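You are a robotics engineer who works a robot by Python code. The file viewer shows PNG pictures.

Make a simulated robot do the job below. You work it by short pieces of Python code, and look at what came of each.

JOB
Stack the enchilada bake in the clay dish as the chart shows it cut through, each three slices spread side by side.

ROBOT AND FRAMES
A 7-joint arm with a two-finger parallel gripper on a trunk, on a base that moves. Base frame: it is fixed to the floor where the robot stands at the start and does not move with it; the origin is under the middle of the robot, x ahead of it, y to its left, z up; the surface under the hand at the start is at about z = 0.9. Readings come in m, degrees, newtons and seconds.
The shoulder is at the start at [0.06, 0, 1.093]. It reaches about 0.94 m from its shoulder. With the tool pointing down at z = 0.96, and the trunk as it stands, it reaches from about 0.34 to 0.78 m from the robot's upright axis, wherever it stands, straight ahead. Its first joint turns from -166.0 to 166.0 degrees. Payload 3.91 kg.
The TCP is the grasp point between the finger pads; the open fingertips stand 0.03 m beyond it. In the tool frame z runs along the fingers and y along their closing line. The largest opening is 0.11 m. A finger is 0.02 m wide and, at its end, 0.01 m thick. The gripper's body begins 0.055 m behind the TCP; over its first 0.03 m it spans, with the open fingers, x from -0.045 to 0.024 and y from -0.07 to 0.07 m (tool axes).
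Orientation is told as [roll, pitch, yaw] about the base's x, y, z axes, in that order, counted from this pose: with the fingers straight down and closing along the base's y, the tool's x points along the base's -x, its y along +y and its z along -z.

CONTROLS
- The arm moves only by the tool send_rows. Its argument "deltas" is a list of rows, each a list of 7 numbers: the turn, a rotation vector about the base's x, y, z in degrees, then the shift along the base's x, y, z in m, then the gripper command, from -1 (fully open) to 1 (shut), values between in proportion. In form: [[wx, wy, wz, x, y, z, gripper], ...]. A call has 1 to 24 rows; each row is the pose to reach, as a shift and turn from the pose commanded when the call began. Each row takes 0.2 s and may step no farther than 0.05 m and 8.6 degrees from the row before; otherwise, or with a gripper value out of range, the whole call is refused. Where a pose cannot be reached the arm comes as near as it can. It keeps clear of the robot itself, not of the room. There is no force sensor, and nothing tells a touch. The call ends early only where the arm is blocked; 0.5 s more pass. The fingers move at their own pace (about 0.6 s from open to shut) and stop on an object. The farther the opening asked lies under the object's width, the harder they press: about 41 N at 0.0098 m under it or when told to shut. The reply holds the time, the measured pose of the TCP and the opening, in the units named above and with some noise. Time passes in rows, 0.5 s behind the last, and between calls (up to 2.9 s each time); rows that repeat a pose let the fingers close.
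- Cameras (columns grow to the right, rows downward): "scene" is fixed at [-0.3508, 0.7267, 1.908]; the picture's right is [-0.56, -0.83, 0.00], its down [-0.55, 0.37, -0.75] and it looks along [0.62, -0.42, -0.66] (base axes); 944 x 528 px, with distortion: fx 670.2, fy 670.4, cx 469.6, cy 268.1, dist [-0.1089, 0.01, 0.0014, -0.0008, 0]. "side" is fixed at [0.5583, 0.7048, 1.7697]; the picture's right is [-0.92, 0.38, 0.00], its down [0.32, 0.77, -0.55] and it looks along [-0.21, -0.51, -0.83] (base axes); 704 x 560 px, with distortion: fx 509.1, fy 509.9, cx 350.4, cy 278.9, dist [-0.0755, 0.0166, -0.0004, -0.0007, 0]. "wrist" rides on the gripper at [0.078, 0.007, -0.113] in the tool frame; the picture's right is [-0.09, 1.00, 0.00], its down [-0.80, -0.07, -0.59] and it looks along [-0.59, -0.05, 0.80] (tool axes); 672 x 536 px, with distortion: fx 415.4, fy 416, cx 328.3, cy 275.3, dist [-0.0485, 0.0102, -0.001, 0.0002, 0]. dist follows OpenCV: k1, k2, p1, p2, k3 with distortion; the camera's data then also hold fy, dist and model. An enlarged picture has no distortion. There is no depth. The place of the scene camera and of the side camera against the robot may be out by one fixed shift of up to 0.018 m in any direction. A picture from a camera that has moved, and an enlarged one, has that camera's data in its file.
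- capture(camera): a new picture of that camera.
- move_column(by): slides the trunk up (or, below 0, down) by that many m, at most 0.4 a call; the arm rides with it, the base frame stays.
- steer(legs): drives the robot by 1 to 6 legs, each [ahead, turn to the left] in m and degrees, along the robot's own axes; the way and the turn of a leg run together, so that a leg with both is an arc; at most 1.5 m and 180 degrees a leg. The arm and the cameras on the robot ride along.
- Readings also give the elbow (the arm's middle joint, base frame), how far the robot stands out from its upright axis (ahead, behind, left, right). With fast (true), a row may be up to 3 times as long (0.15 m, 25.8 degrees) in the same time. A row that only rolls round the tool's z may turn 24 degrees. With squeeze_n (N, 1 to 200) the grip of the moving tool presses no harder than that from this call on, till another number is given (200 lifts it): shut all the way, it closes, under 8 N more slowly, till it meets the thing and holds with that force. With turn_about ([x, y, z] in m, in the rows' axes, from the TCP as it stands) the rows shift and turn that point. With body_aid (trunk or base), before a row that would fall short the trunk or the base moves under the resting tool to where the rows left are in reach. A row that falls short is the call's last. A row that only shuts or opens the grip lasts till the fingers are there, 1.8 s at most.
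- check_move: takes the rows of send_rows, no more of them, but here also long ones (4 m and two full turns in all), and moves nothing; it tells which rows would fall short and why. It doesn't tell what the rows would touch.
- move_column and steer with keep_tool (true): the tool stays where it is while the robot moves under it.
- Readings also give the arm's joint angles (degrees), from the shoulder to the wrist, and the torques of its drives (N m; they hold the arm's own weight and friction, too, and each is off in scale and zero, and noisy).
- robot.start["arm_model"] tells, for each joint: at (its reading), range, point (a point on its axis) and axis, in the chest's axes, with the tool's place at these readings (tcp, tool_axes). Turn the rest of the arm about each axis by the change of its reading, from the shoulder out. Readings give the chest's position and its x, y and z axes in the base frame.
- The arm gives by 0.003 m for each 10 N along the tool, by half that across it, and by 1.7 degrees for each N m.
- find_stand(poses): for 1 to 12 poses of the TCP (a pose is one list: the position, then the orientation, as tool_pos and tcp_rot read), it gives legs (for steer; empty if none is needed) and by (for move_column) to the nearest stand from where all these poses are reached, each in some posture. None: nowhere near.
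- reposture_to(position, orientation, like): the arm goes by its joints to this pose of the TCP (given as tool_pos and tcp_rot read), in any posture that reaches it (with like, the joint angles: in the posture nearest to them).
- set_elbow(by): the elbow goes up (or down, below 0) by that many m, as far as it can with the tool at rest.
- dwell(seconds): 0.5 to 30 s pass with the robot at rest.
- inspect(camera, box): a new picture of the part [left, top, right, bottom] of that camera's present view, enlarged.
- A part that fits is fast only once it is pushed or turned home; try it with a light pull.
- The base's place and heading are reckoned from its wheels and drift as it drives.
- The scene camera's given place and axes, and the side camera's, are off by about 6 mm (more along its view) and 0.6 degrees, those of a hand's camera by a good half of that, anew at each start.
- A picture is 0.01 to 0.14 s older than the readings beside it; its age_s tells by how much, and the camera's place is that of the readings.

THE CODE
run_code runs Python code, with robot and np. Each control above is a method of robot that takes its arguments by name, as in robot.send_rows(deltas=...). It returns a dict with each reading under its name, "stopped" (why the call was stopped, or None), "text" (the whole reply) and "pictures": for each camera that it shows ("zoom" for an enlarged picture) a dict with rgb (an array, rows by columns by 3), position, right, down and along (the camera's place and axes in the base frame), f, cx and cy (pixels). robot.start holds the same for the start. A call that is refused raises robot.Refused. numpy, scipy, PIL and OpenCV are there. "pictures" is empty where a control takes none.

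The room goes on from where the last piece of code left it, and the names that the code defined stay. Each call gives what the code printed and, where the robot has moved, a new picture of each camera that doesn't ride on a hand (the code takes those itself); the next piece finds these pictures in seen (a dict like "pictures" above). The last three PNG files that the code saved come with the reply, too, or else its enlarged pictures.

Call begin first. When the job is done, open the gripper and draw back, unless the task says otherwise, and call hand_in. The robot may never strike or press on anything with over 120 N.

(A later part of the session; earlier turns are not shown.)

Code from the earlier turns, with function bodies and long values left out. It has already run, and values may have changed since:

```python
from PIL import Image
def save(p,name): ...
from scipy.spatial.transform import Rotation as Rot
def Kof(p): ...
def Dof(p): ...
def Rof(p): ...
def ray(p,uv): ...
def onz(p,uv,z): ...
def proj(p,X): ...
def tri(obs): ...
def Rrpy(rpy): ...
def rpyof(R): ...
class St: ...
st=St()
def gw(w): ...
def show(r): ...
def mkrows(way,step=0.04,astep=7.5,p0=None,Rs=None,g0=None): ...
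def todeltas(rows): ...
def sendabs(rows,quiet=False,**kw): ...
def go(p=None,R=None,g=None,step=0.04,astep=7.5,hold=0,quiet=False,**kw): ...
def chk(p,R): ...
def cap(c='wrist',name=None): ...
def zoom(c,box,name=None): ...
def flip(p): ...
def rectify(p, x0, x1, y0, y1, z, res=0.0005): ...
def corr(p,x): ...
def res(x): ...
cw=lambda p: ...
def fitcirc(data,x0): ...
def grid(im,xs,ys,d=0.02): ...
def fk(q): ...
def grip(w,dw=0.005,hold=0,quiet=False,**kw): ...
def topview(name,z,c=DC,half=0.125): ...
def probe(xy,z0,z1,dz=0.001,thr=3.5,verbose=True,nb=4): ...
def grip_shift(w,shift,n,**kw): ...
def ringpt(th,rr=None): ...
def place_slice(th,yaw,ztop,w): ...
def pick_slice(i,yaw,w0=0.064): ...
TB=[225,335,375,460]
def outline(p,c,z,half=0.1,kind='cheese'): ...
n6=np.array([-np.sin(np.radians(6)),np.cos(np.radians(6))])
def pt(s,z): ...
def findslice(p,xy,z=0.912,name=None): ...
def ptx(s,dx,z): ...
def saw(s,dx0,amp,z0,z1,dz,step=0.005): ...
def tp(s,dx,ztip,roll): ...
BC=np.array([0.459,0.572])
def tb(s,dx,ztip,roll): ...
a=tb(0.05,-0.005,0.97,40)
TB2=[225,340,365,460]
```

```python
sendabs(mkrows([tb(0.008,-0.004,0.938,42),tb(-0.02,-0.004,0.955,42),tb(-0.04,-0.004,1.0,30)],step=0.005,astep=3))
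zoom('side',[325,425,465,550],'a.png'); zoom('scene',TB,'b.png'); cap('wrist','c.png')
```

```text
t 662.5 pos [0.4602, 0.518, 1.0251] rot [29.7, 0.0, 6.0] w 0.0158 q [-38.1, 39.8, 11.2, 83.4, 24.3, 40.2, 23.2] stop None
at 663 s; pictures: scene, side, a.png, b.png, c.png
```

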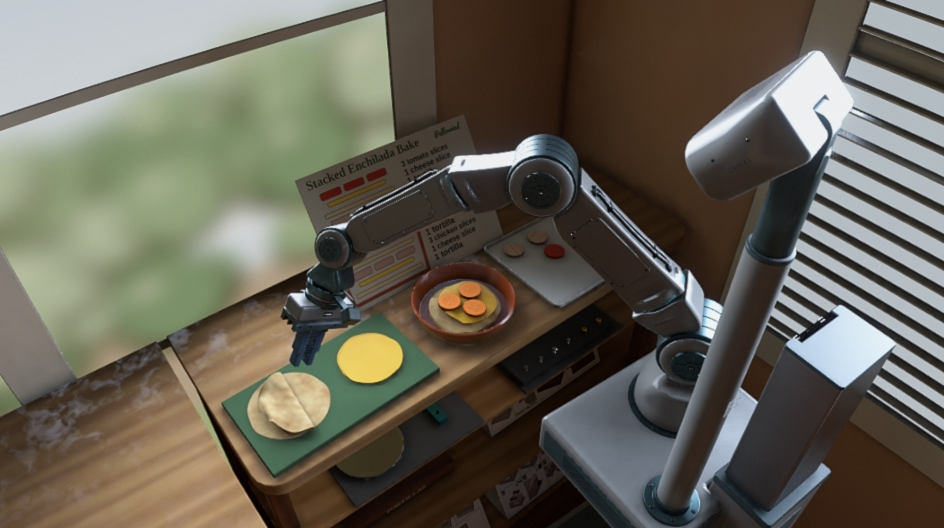

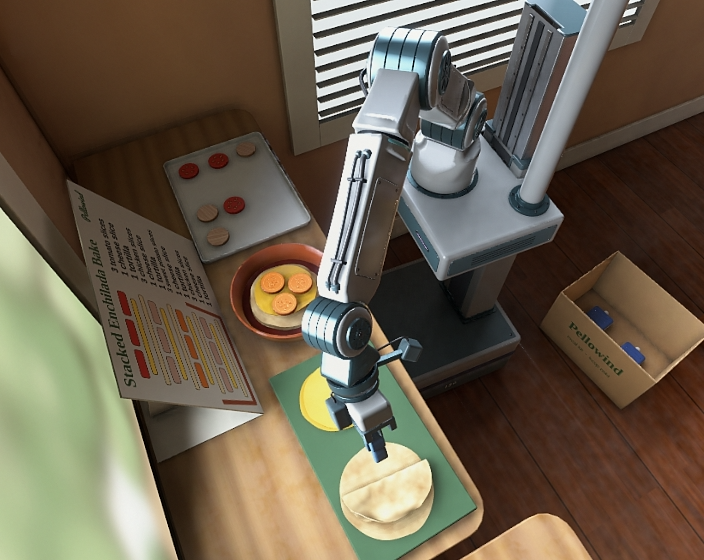

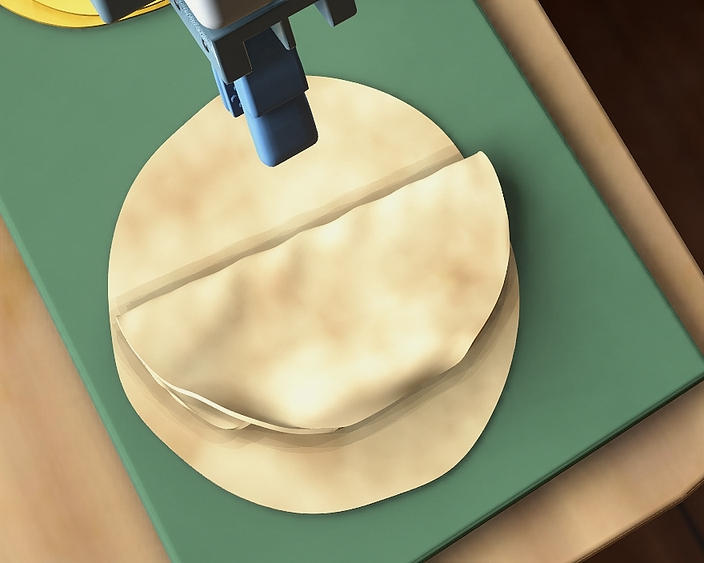

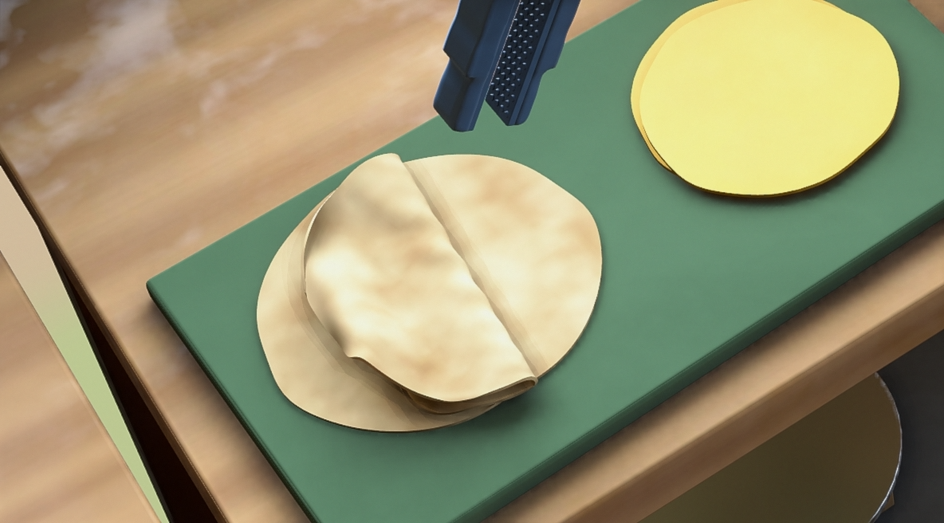

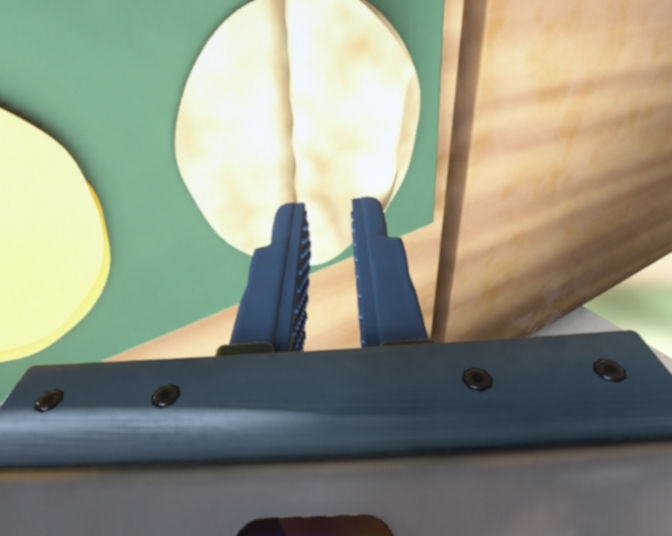

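```python
print(chk([0.45,0.60,1.0],Rrpy([0,0,-60])))
go([0.45,0.56,1.03],[0,0,6],g=-1)
p0=cap('wrist','a.png')
```

```text
every row is in reach
t 663.9 pos [0.4492, 0.5609, 1.0297] rot [0.0, 0.0, 6.0] w 0.1092 q [-57.2, 55.4, -5.0, 47.8, 4.2, 77.1, 47.5] stop None
at 664 s; pictures: scene, side, a.png
```

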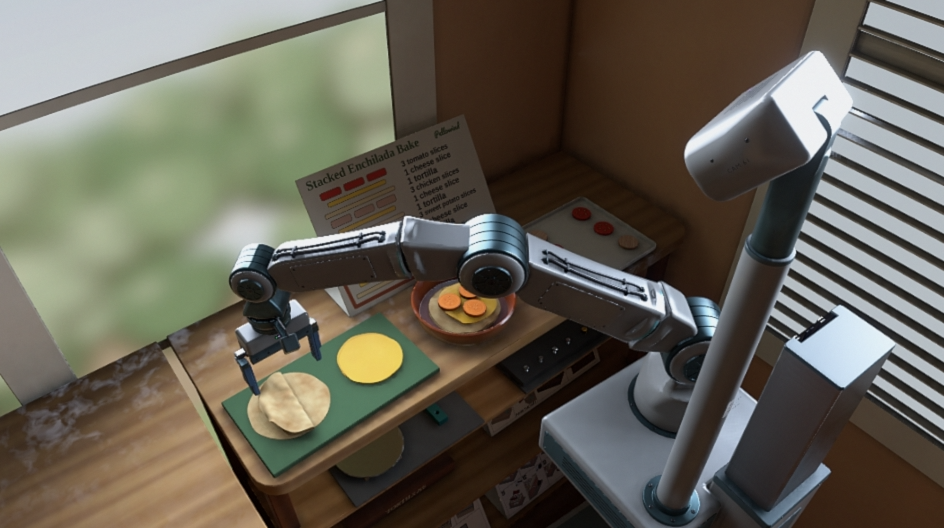

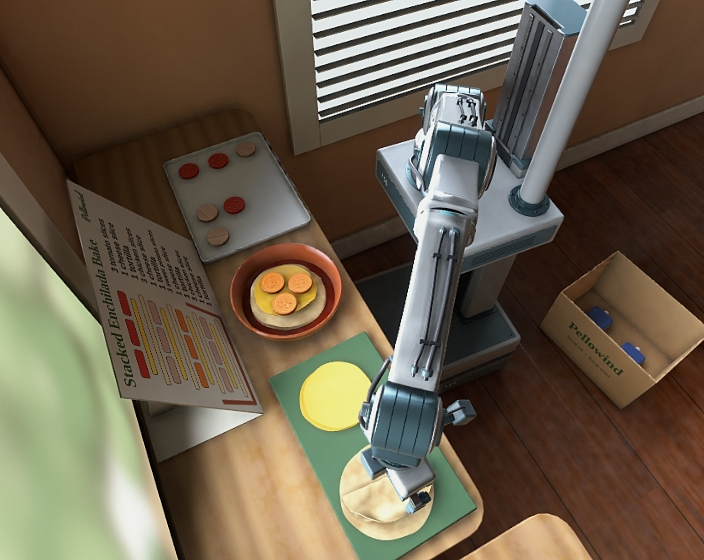

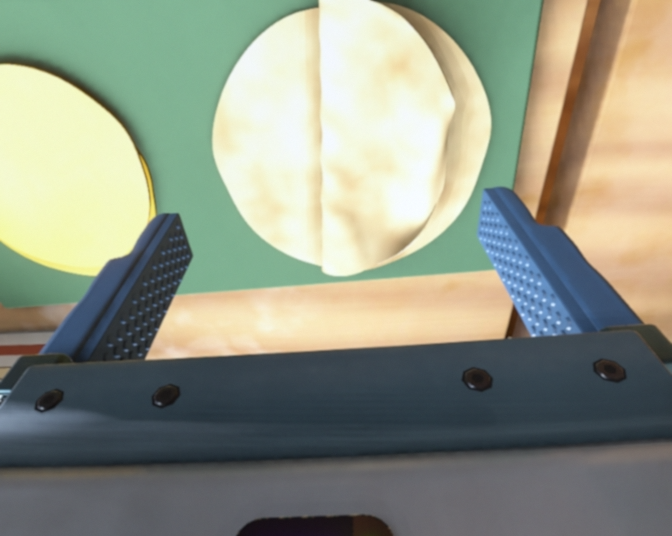

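```python
def Ryp(yaw,pitch,roll=0): return Rot.from_euler('z',yaw,degrees=True).as_matrix()@Rrpy([roll,pitch,0])
a,xs,ys=rectify(cw(p0),0.35,0.57,0.47,0.69,0.922); save(grid(a,xs,ys),'a.png')
go([0.39,0.60,1.0],Ryp(0,-25))
go([0.39,0.60,0.965])
p1=cap('wrist');save(flip(p1),'b.png') if False else Image.fromarray(p1['rgb'][::-1,::-1]).save('b.png')
go([0.40,0.61,1.02])
print(chk([0.44,0.66,1.0],Ryp(-70,-15)))
```

```text
t 665.1 pos [0.3891, 0.6008, 0.999] rot [0.1, -25.3, -0.1] w 0.1092 q [-78.1, 51.6, -19.2, 66.0, -10.1, 54.2, 72.5] stop None
t 665.8 pos [0.3889, 0.6006, 0.9641] rot [0.1, -25.3, -0.1] w 0.1092 q [-78.2, 54.1, -19.2, 67.4, -10.1, 50.6, 73.9] stop None
t 666.7 pos [0.3972, 0.6115, 1.0197] rot [0.0, -25.2, 0.0] w 0.1092 q [-76.7, 52.5, -18.5, 60.4, -9.7, 58.5, 70.9] stop None
would fall short: row 1 (row 1: the arm is stretched; short by 0.038 m and 39.0 degrees; no clear posture reaches the last pose from here; with body_aid the robot looks for a place from which the rows are in reach)
at 667 s; pictures: scene, side, a.png, b.png
```

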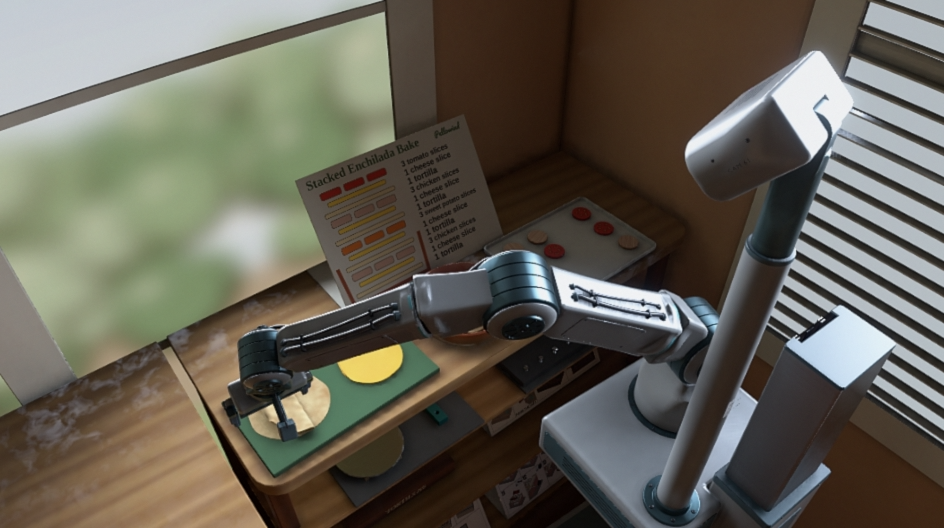

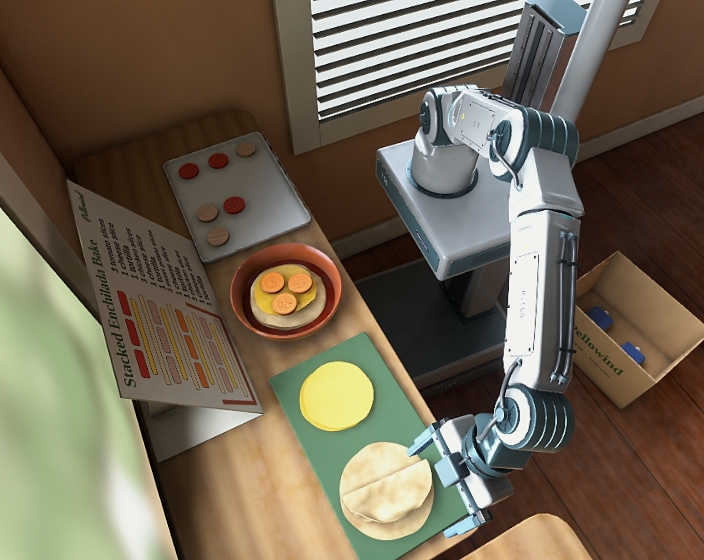

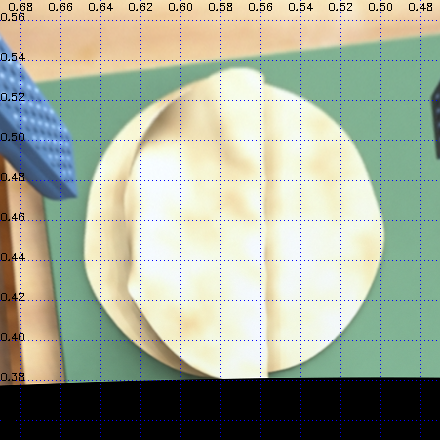

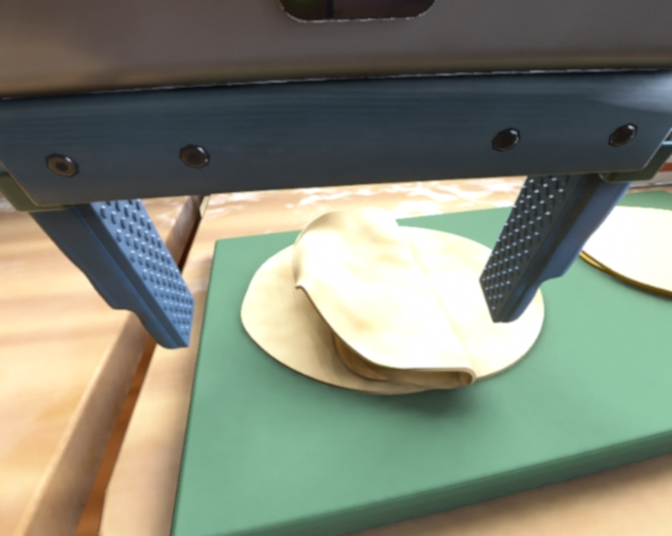

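```python
def zoomw(pt3,half,name):
    p=cap('wrist'); u=proj(cw(p),np.array(pt3)); u=np.ravel(u)
    z=zoom('wrist',[max(0,u[0]-half),max(0,u[1]-half*0.8),min(671,u[0]+half),min(535,u[1]+half*0.8)])
    Image.fromarray(z['rgb'][::-1,::-1]).save(name); return p,z
go([0.39,0.63,1.0],Ryp(-35,-30))
go([0.39,0.63,0.965])
p2,z2=zoomw([0.45,0.59,0.92],170,'a.png')
go([0.39,0.63,1.0])
go([0.37,0.59,1.0],Ryp(0,-40))
go([0.37,0.59,0.965])
p3,z3=zoomw([0.42,0.59,0.92],130,'b.png')
go([0.39,0.59,1.02])
```

```text
t 668.4 pos [0.3886, 0.6284, 0.9989] rot [0.0, -30.1, -35.1] w 0.1092 q [-72.6, 78.5, -23.1, 11.6, -6.8, 97.3, 101.1] stop None
t 669.7 pos [0.3908, 0.6305, 0.9668] rot [-0.2, -30.0, -35.1] w 0.1092 q [-73.4, 80.9, -29.7, 13.0, 0.0, 94.1, 101.6] stop None
t 670.6 pos [0.3874, 0.6282, 1.0015] rot [0.5, -30.1, -35.1] w 0.1092 q [-72.1, 80.6, -26.9, 7.5, -3.0, 98.9, 100.8] stop None
t 672.3 pos [0.3702, 0.5902, 1.0] rot [-0.1, -39.9, 0.1] w 0.1092 q [-91.3, 51.6, -31.2, 76.8, -20.1, 45.1, 86.3] stop None
t 673.2 pos [0.3689, 0.59, 0.9652] rot [-0.1, -39.9, 0.0] w 0.1092 q [-91.6, 54.5, -31.4, 77.9, -20.1, 42.1, 88.6] stop None
t 674.1 pos [0.3894, 0.5893, 1.0223] rot [-0.2, -39.9, 0.0] w 0.1092 q [-88.8, 50.4, -30.6, 74.4, -19.8, 47.0, 83.2] stop None
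at 674 s; pictures: scene, side, a.png, b.png
```

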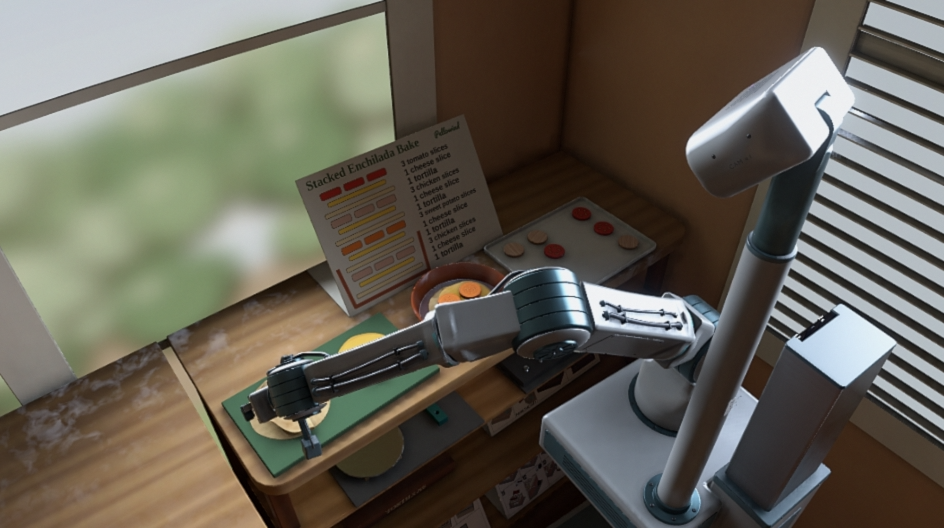

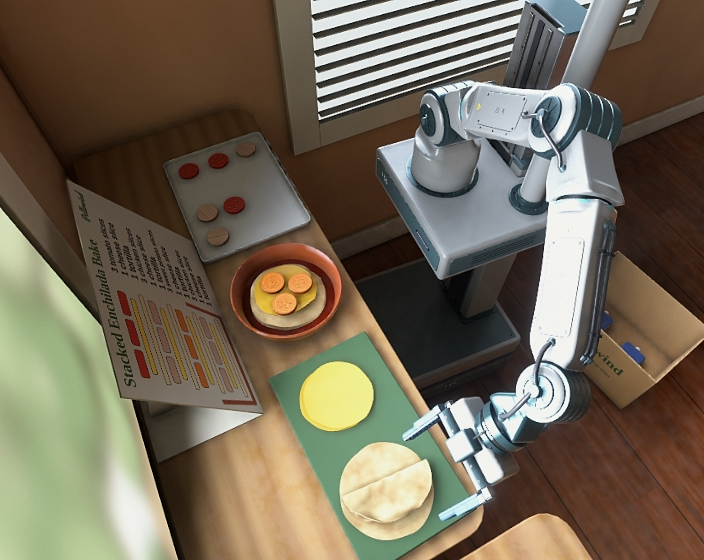

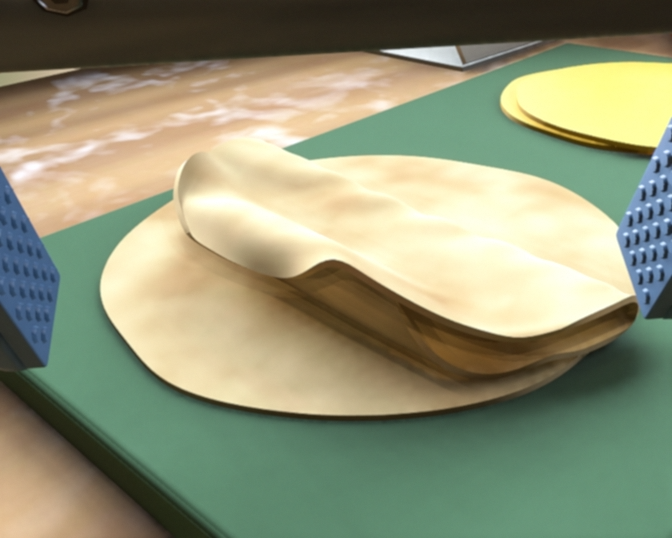

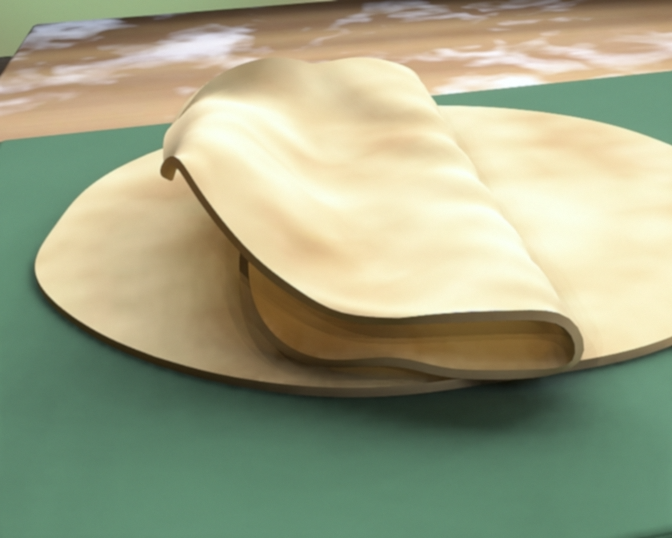

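```python
def fl(z,u): h,w=z['rgb'].shape[:2]; return (w-1-u[0],h-1-u[1])
print(z2['rgb'].shape,z3['rgb'].shape, z2.keys())
print(st.last.get('chest'),[k for k in st.last])
```

```text
(538, 672, 3) (538, 672, 3) dict_keys(['position', 'right', 'down', 'along', 'f', 'cx', 'cy', 'age_s', 'rgb'])
None ['stopped', 'text', 'time_s', 'tool_pos', 'tcp_rot', 'grip_width', 'joint angles', 'joint torques', 'elbow', "joints allow a turn about the tool's z of", 'trunk travel left (down, up)', 'robot x, y, heading', 'stands out', 'chest position', 'chest axes', 'pictures']
at 674 s; pictures: none, as the robot has not moved
```

```python
print(st.last['chest position'],st.last['trunk travel left (down, up)'])
def cz(z,p):
    # apply the wrist calibration of p to zoom z
    q=cw(p); A=np.array([p['right'],p['down'],p['along']]);B=np.array([q['right'],q['down'],q['along']])
    M=B.T@A
    o=dict(z); 
    for k in ['right','down','along']: o[k]=M@np.array(z[k])
    o['position']=np.array(z['position'])+np.array(q['position'])-np.array(p['position']); return o
Z2,Z3=cz(z2,p2),cz(z3,p3)
for a,b in [((335,262),(175,158)),((637,310),(581,350)),((290,277),(168,178))]:
    print(tri([(Z2,fl(z2,a)),(Z3,fl(z3,b))]))
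for u in [(190,235),(240,262),(290,277)]:
    print([np.round(onz(Z2,fl(z2,u),z),4) for z in (0.92,0.925,0.93)])
for u in [(410,320),(440,368),(470,375)]:
    print([np.round(onz(Z2,fl(z2,u),z),4) for z in (0.916,0.92,0.925,0.93)])
```

```text
[0.0, -0.0001, 1.0957] [-0.543, 0.067]
(array([0.4149, 0.6169, 0.9445]), [0.0003388018311328964, 0.00033880183113290215])
(array([0.3791, 0.5549, 0.9216]), [0.0005586093696733529, 0.0005586093696737101])
(array([0.4281, 0.6199, 0.9366]), [0.00019261276989488587, 0.00019261276989488468])
[array([0.4962, 0.6095, 0.92  ]), array([0.4864, 0.6143, 0.925 ]), array([0.4766, 0.6192, 0.93  ])]
[array([0.4704, 0.6081, 0.92  ]), array([0.4618, 0.613 , 0.925 ]), array([0.4533, 0.6179, 0.93  ])]
[array([0.4534, 0.603 , 0.92  ]), array([0.4457, 0.6082, 0.925 ]), array([0.4379, 0.6133, 0.93  ])]
[array([0.4201, 0.5902, 0.916 ]), array([0.4154, 0.5946, 0.92  ]), array([0.4095, 0.6002, 0.925 ]), array([0.4036, 0.6057, 0.93  ])]
[array([0.4006, 0.5994, 0.916 ]), array([0.3966, 0.6035, 0.92  ]), array([0.3916, 0.6086, 0.925 ]), array([0.3866, 0.6138, 0.93  ])]
[array([0.3941, 0.5964, 0.916 ]), array([0.3904, 0.6006, 0.92  ]), array([0.3857, 0.6059, 0.925 ]), array([0.381 , 0.6112, 0.93  ])]
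at 674 s; pictures: none, as the robot has not moved
```

```python
def fw(yA,w,ztip,x=0.452):
    # +y finger's inner face at yA, opening w
    return (np.array([x,yA-w/2,ztip+0.03]),Rrpy([0,0,0]),gw(w))
go([0.43,0.57,1.03],[0,0,0],g=gw(0.09))
sendabs(mkrows([fw(0.637,0.09,0.97)],step=0.02))
sendabs(mkrows([fw(0.637,0.09,0.9175)],step=0.008))
def fpath(pts,step=0.002):
    rows=[];P=np.array(pts,float)
    for a,b in zip(P[:-1],P[1:]):
        n=max(1,int(np.ceil(np.abs(b-a).max()/step)))
        rows+=[fw(*(a+(b-a)*i/n)) for i in range(1,n+1)]
    return sendabs(rows)
fpath([(0.637,0.09,0.9175),(0.626,0.074,0.9175),(0.619,0.066,0.919)],step=0.004)
zoom('side',[325,425,465,550],'a.png'); zoom('scene',TB,'b.png'); cap('wrist','c.png')
```

```text
t 676.0 pos [0.4297, 0.5702, 1.0303] rot [0.0, 0.2, 0.0] w 0.0892 q [-59.8, 54.5, -6.6, 50.3, 5.6, 75.5, 54.6] stop None
t 677.0 pos [0.4513, 0.5917, 1.0003] rot [-0.1, 0.1, 0.0] w 0.0892 q [-58.3, 64.4, -6.3, 35.6, 5.8, 80.3, 54.7] stop None
t 678.7 pos [0.4511, 0.592, 0.949] rot [-0.1, 0.1, -0.1] w 0.0892 q [-58.5, 66.2, -6.1, 40.1, 5.8, 73.8, 54.5] stop None
t 680.5 pos [0.4515, 0.5856, 0.9495] rot [0.0, 0.1, 0.0] w 0.0657 q [-58.4, 64.9, -6.1, 42.9, 5.7, 72.5, 54.0] stop None
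at 680 s; pictures: scene, side, a.png, b.png, c.png
```

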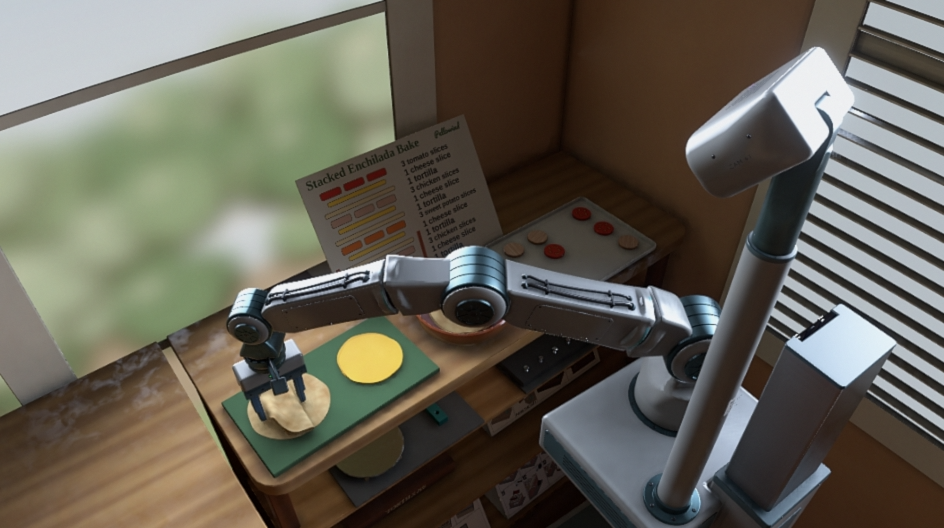

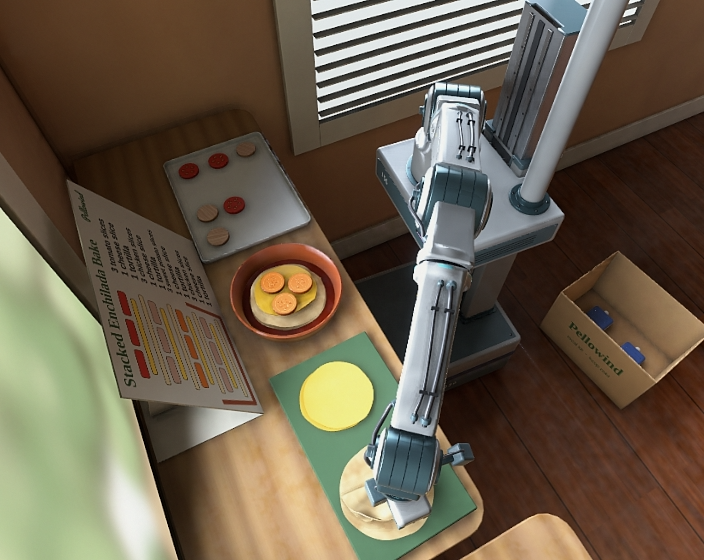

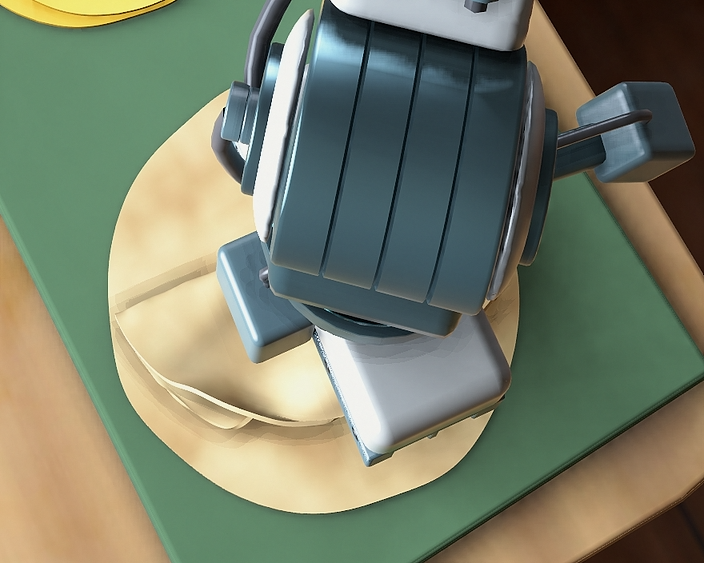

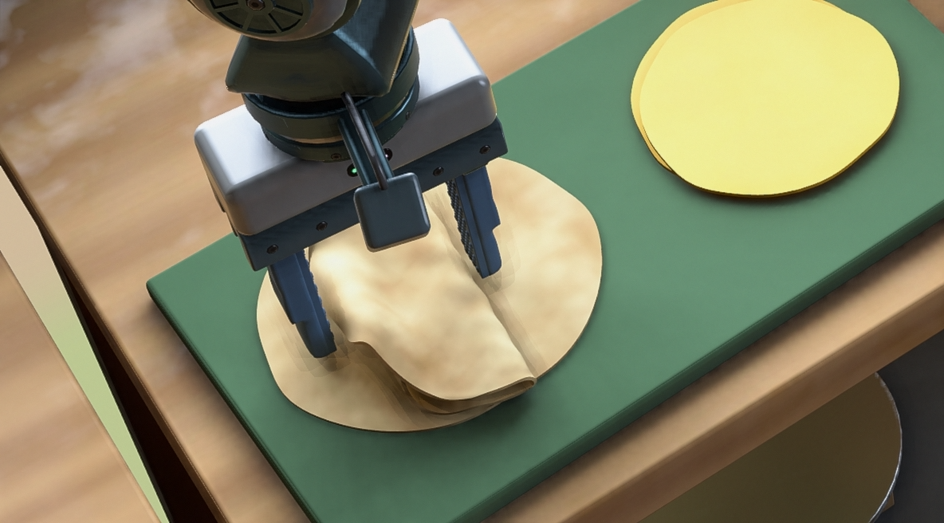

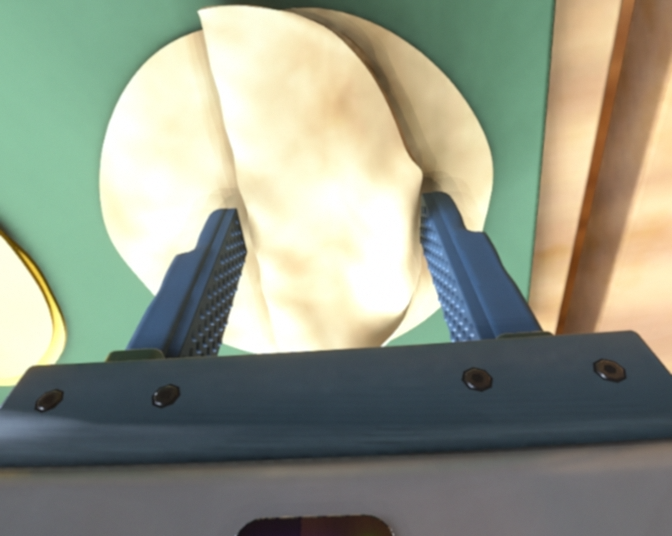

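```python
fpath([(0.619,0.066,0.919),(0.614,0.061,0.922),(0.610,0.061,0.930),(0.605,0.07,0.938)],step=0.003)
zoom('side',[325,425,465,550],'a.png'); zoom('scene',TB,'b.png'); cap('wrist','c.png')
```

```text
t 682.7 pos [0.4509, 0.5701, 0.9673] rot [0.0, 0.1, 0.0] w 0.0696 q [-58.0, 60.2, -6.1, 49.3, 5.6, 70.7, 53.1] stop None
at 683 s; pictures: scene, side, a.png, b.png, c.png
```

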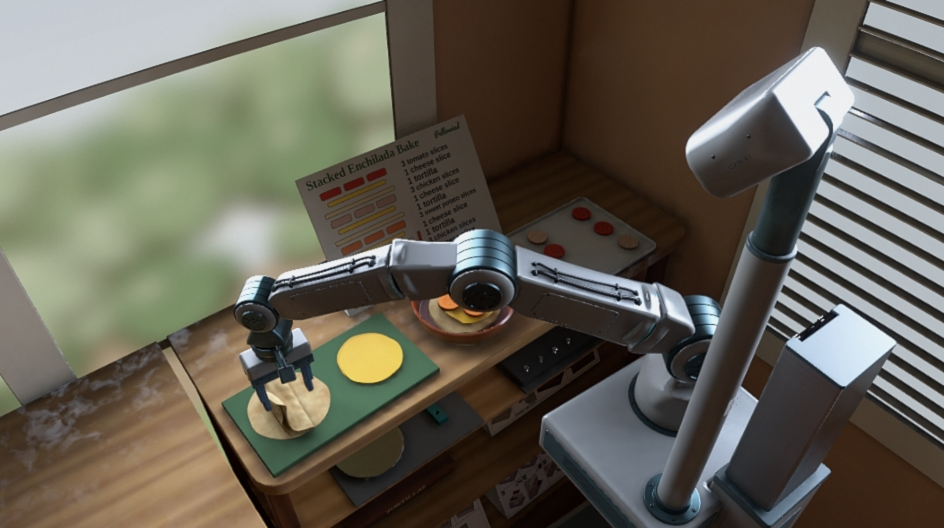

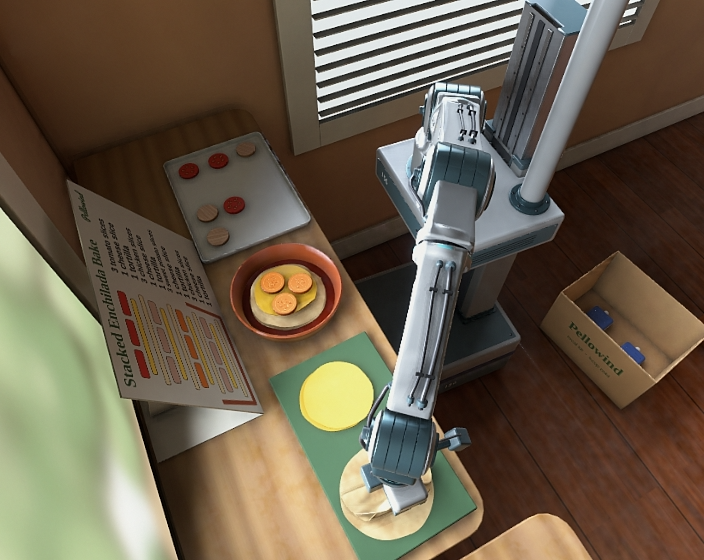

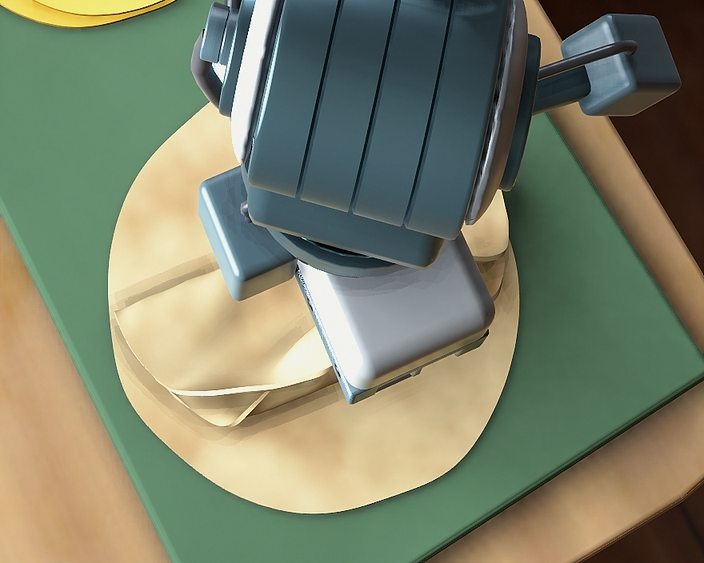

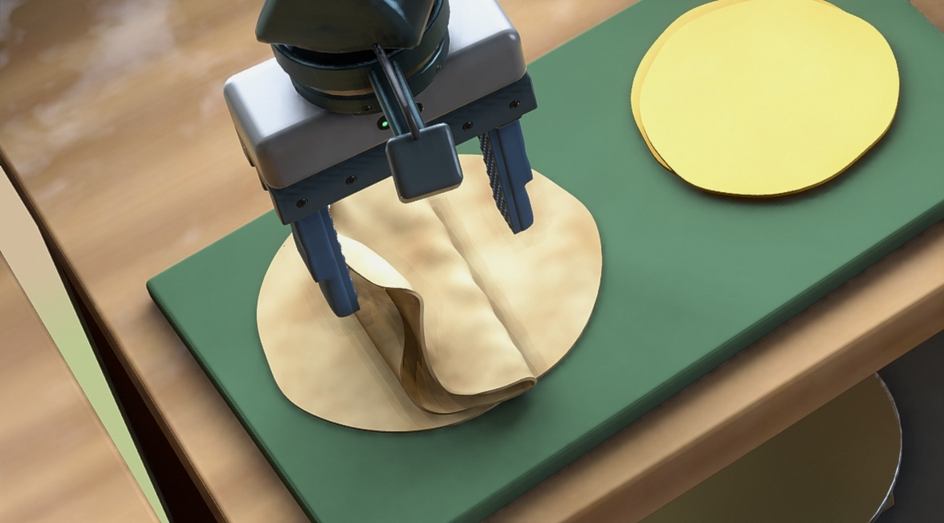

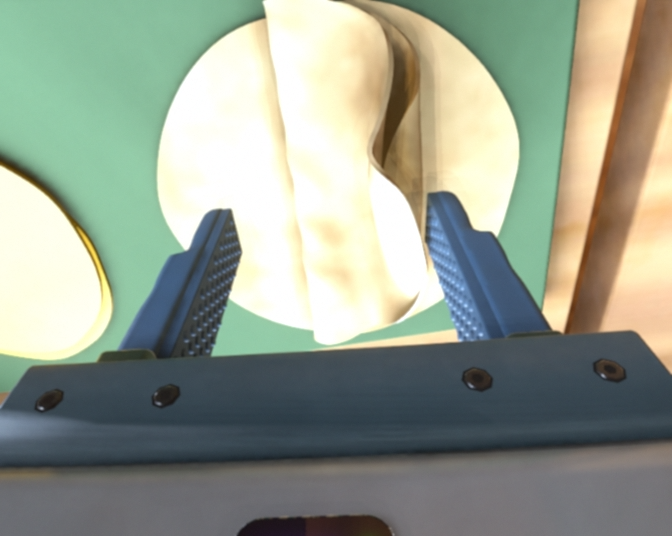

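```python
fpath([(0.605,0.07,0.938),(0.595,0.085,0.947),(0.583,0.10,0.953),(0.572,0.108,0.955)],step=0.005)
zoom('side',[325,425,465,550],'a.png'); zoom('scene',TB,'b.png'); cap('wrist','c.png')
```

```text
t 684.9 pos [0.4501, 0.5188, 0.9864] rot [0.0, -0.1, 0.0] w 0.1058 q [-56.3, 50.6, -6.2, 65.4, 5.3, 64.0, 50.0] stop None
at 685 s; pictures: scene, side, a.png, b.png, c.png
```

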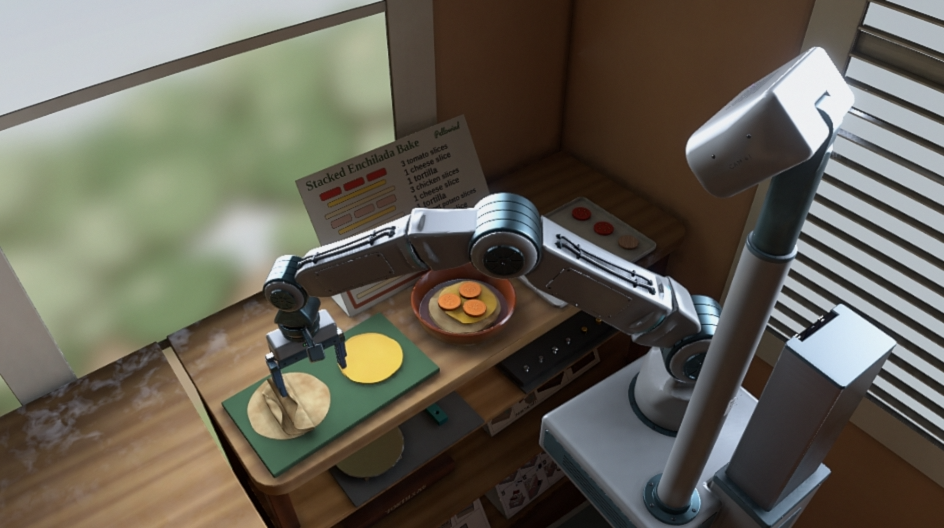

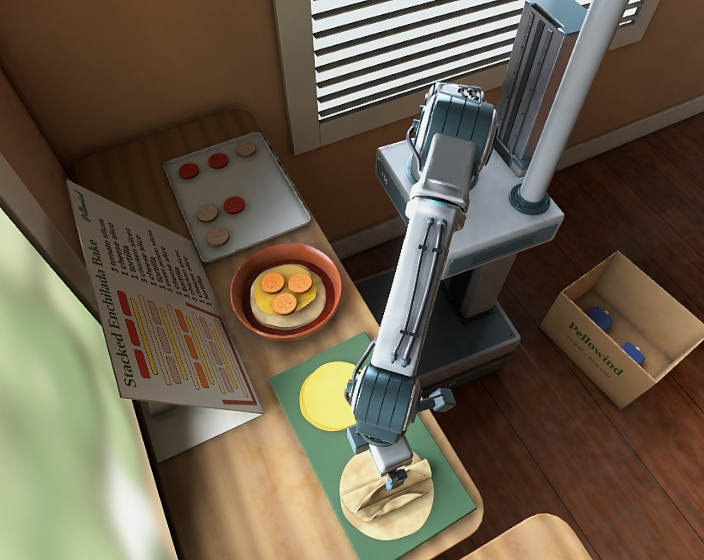

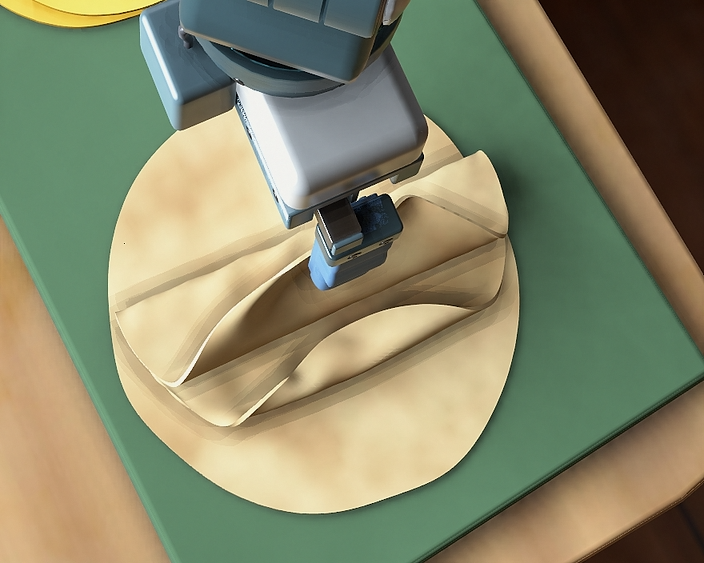

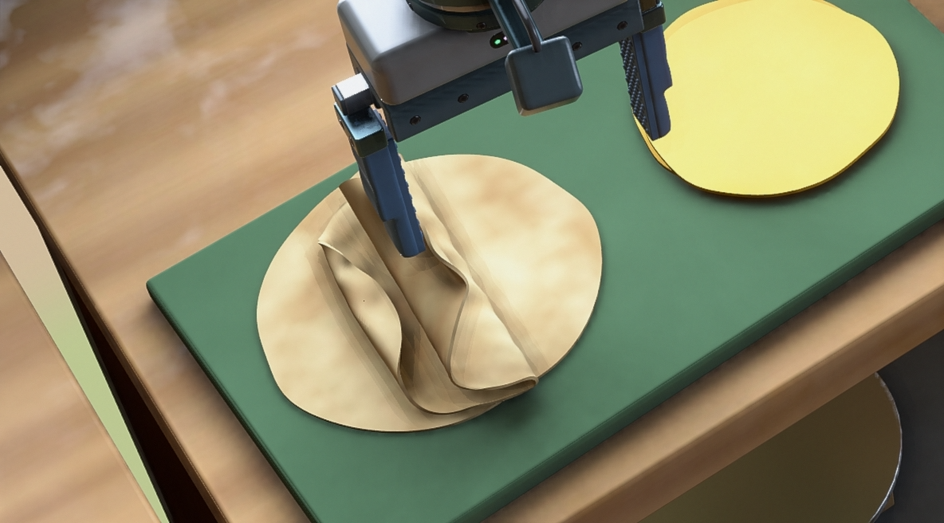

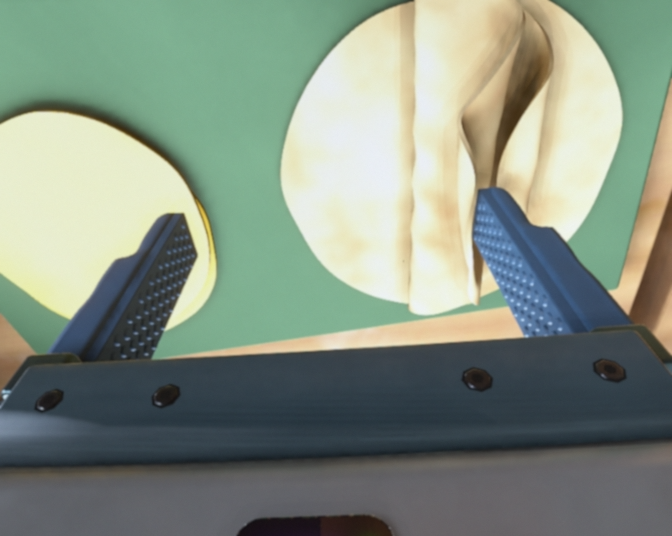

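```python
fpath([(0.572,0.108,0.955),(0.566,0.108,0.945),(0.555,0.108,0.940),(0.540,0.108,0.937)],step=0.004)
zoom('side',[325,425,465,550],'a.png'); zoom('scene',TB,'b.png'); cap('wrist','c.png')
```

```text
t 687.2 pos [0.4514, 0.4865, 0.9669] rot [0.0, -0.1, 0.0] w 0.1058 q [-54.8, 47.8, -6.1, 74.2, 5.3, 58.1, 47.8] stop None
at 689 s; pictures: scene, side, a.png, b.png, c.png
```

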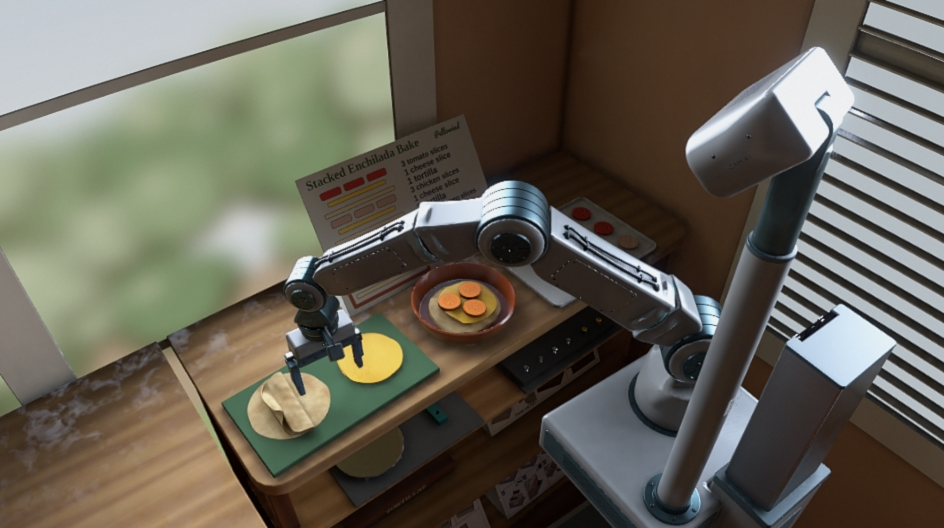

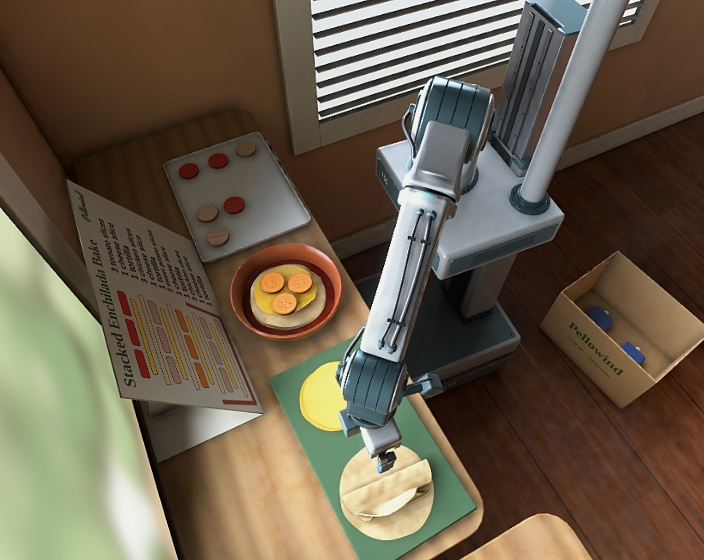

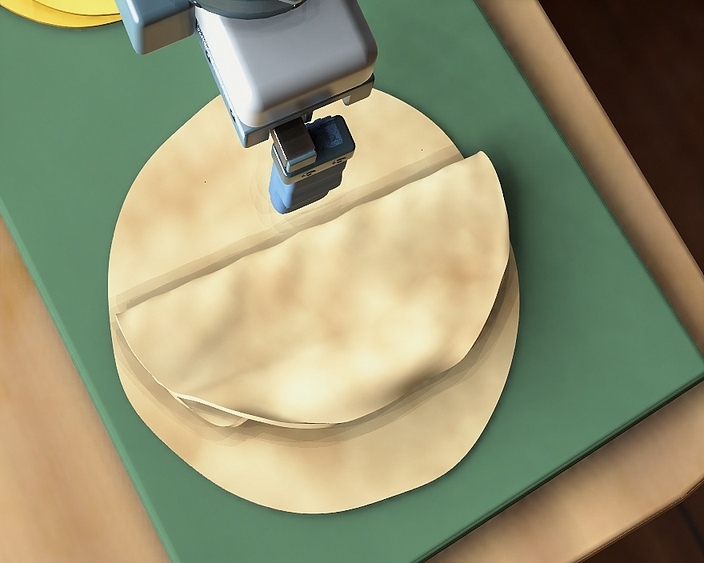

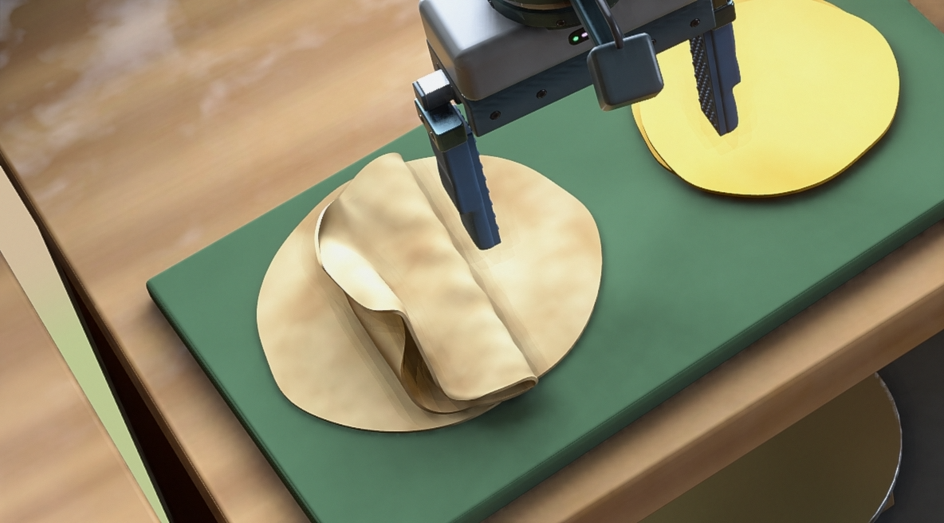

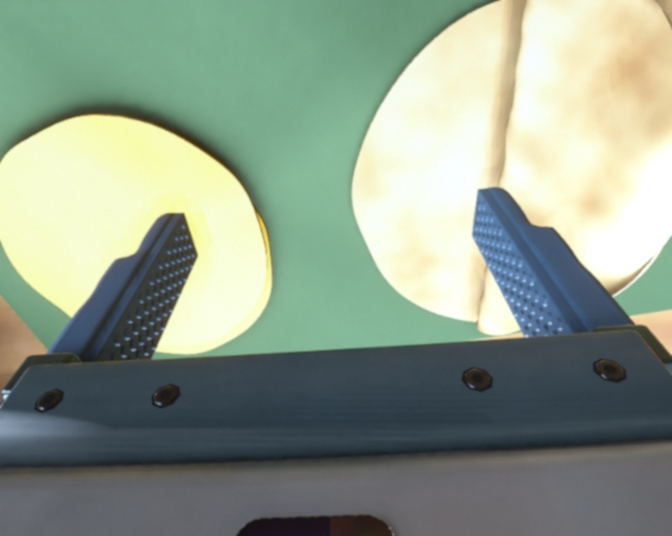

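```python
sendabs(mkrows([fw(0.54,0.108,0.98),fw(0.637,0.09,0.98)],step=0.025),quiet=True)
sendabs(mkrows([fw(0.637,0.09,0.92)],step=0.01),quiet=True)
fpath([(0.637,0.09,0.92),(0.622,0.069,0.92),(0.614,0.061,0.923),(0.610,0.059,0.930),(0.604,0.056,0.938),(0.594,0.048,0.943),(0.584,0.036,0.945)],step=0.004)
zoom('side',[325,425,465,550],'a.png'); zoom('scene',TB,'b.png'); cap('wrist','c.png')
```

```text
t 697.0 pos [0.4513, 0.5657, 0.9756] rot [-0.1, -0.1, 0.0] w 0.0353 q [-57.5, 59.2, -5.4, 50.0, 4.8, 71.0, 53.2] stop None
at 697 s; pictures: scene, side, a.png, b.png, c.png
```

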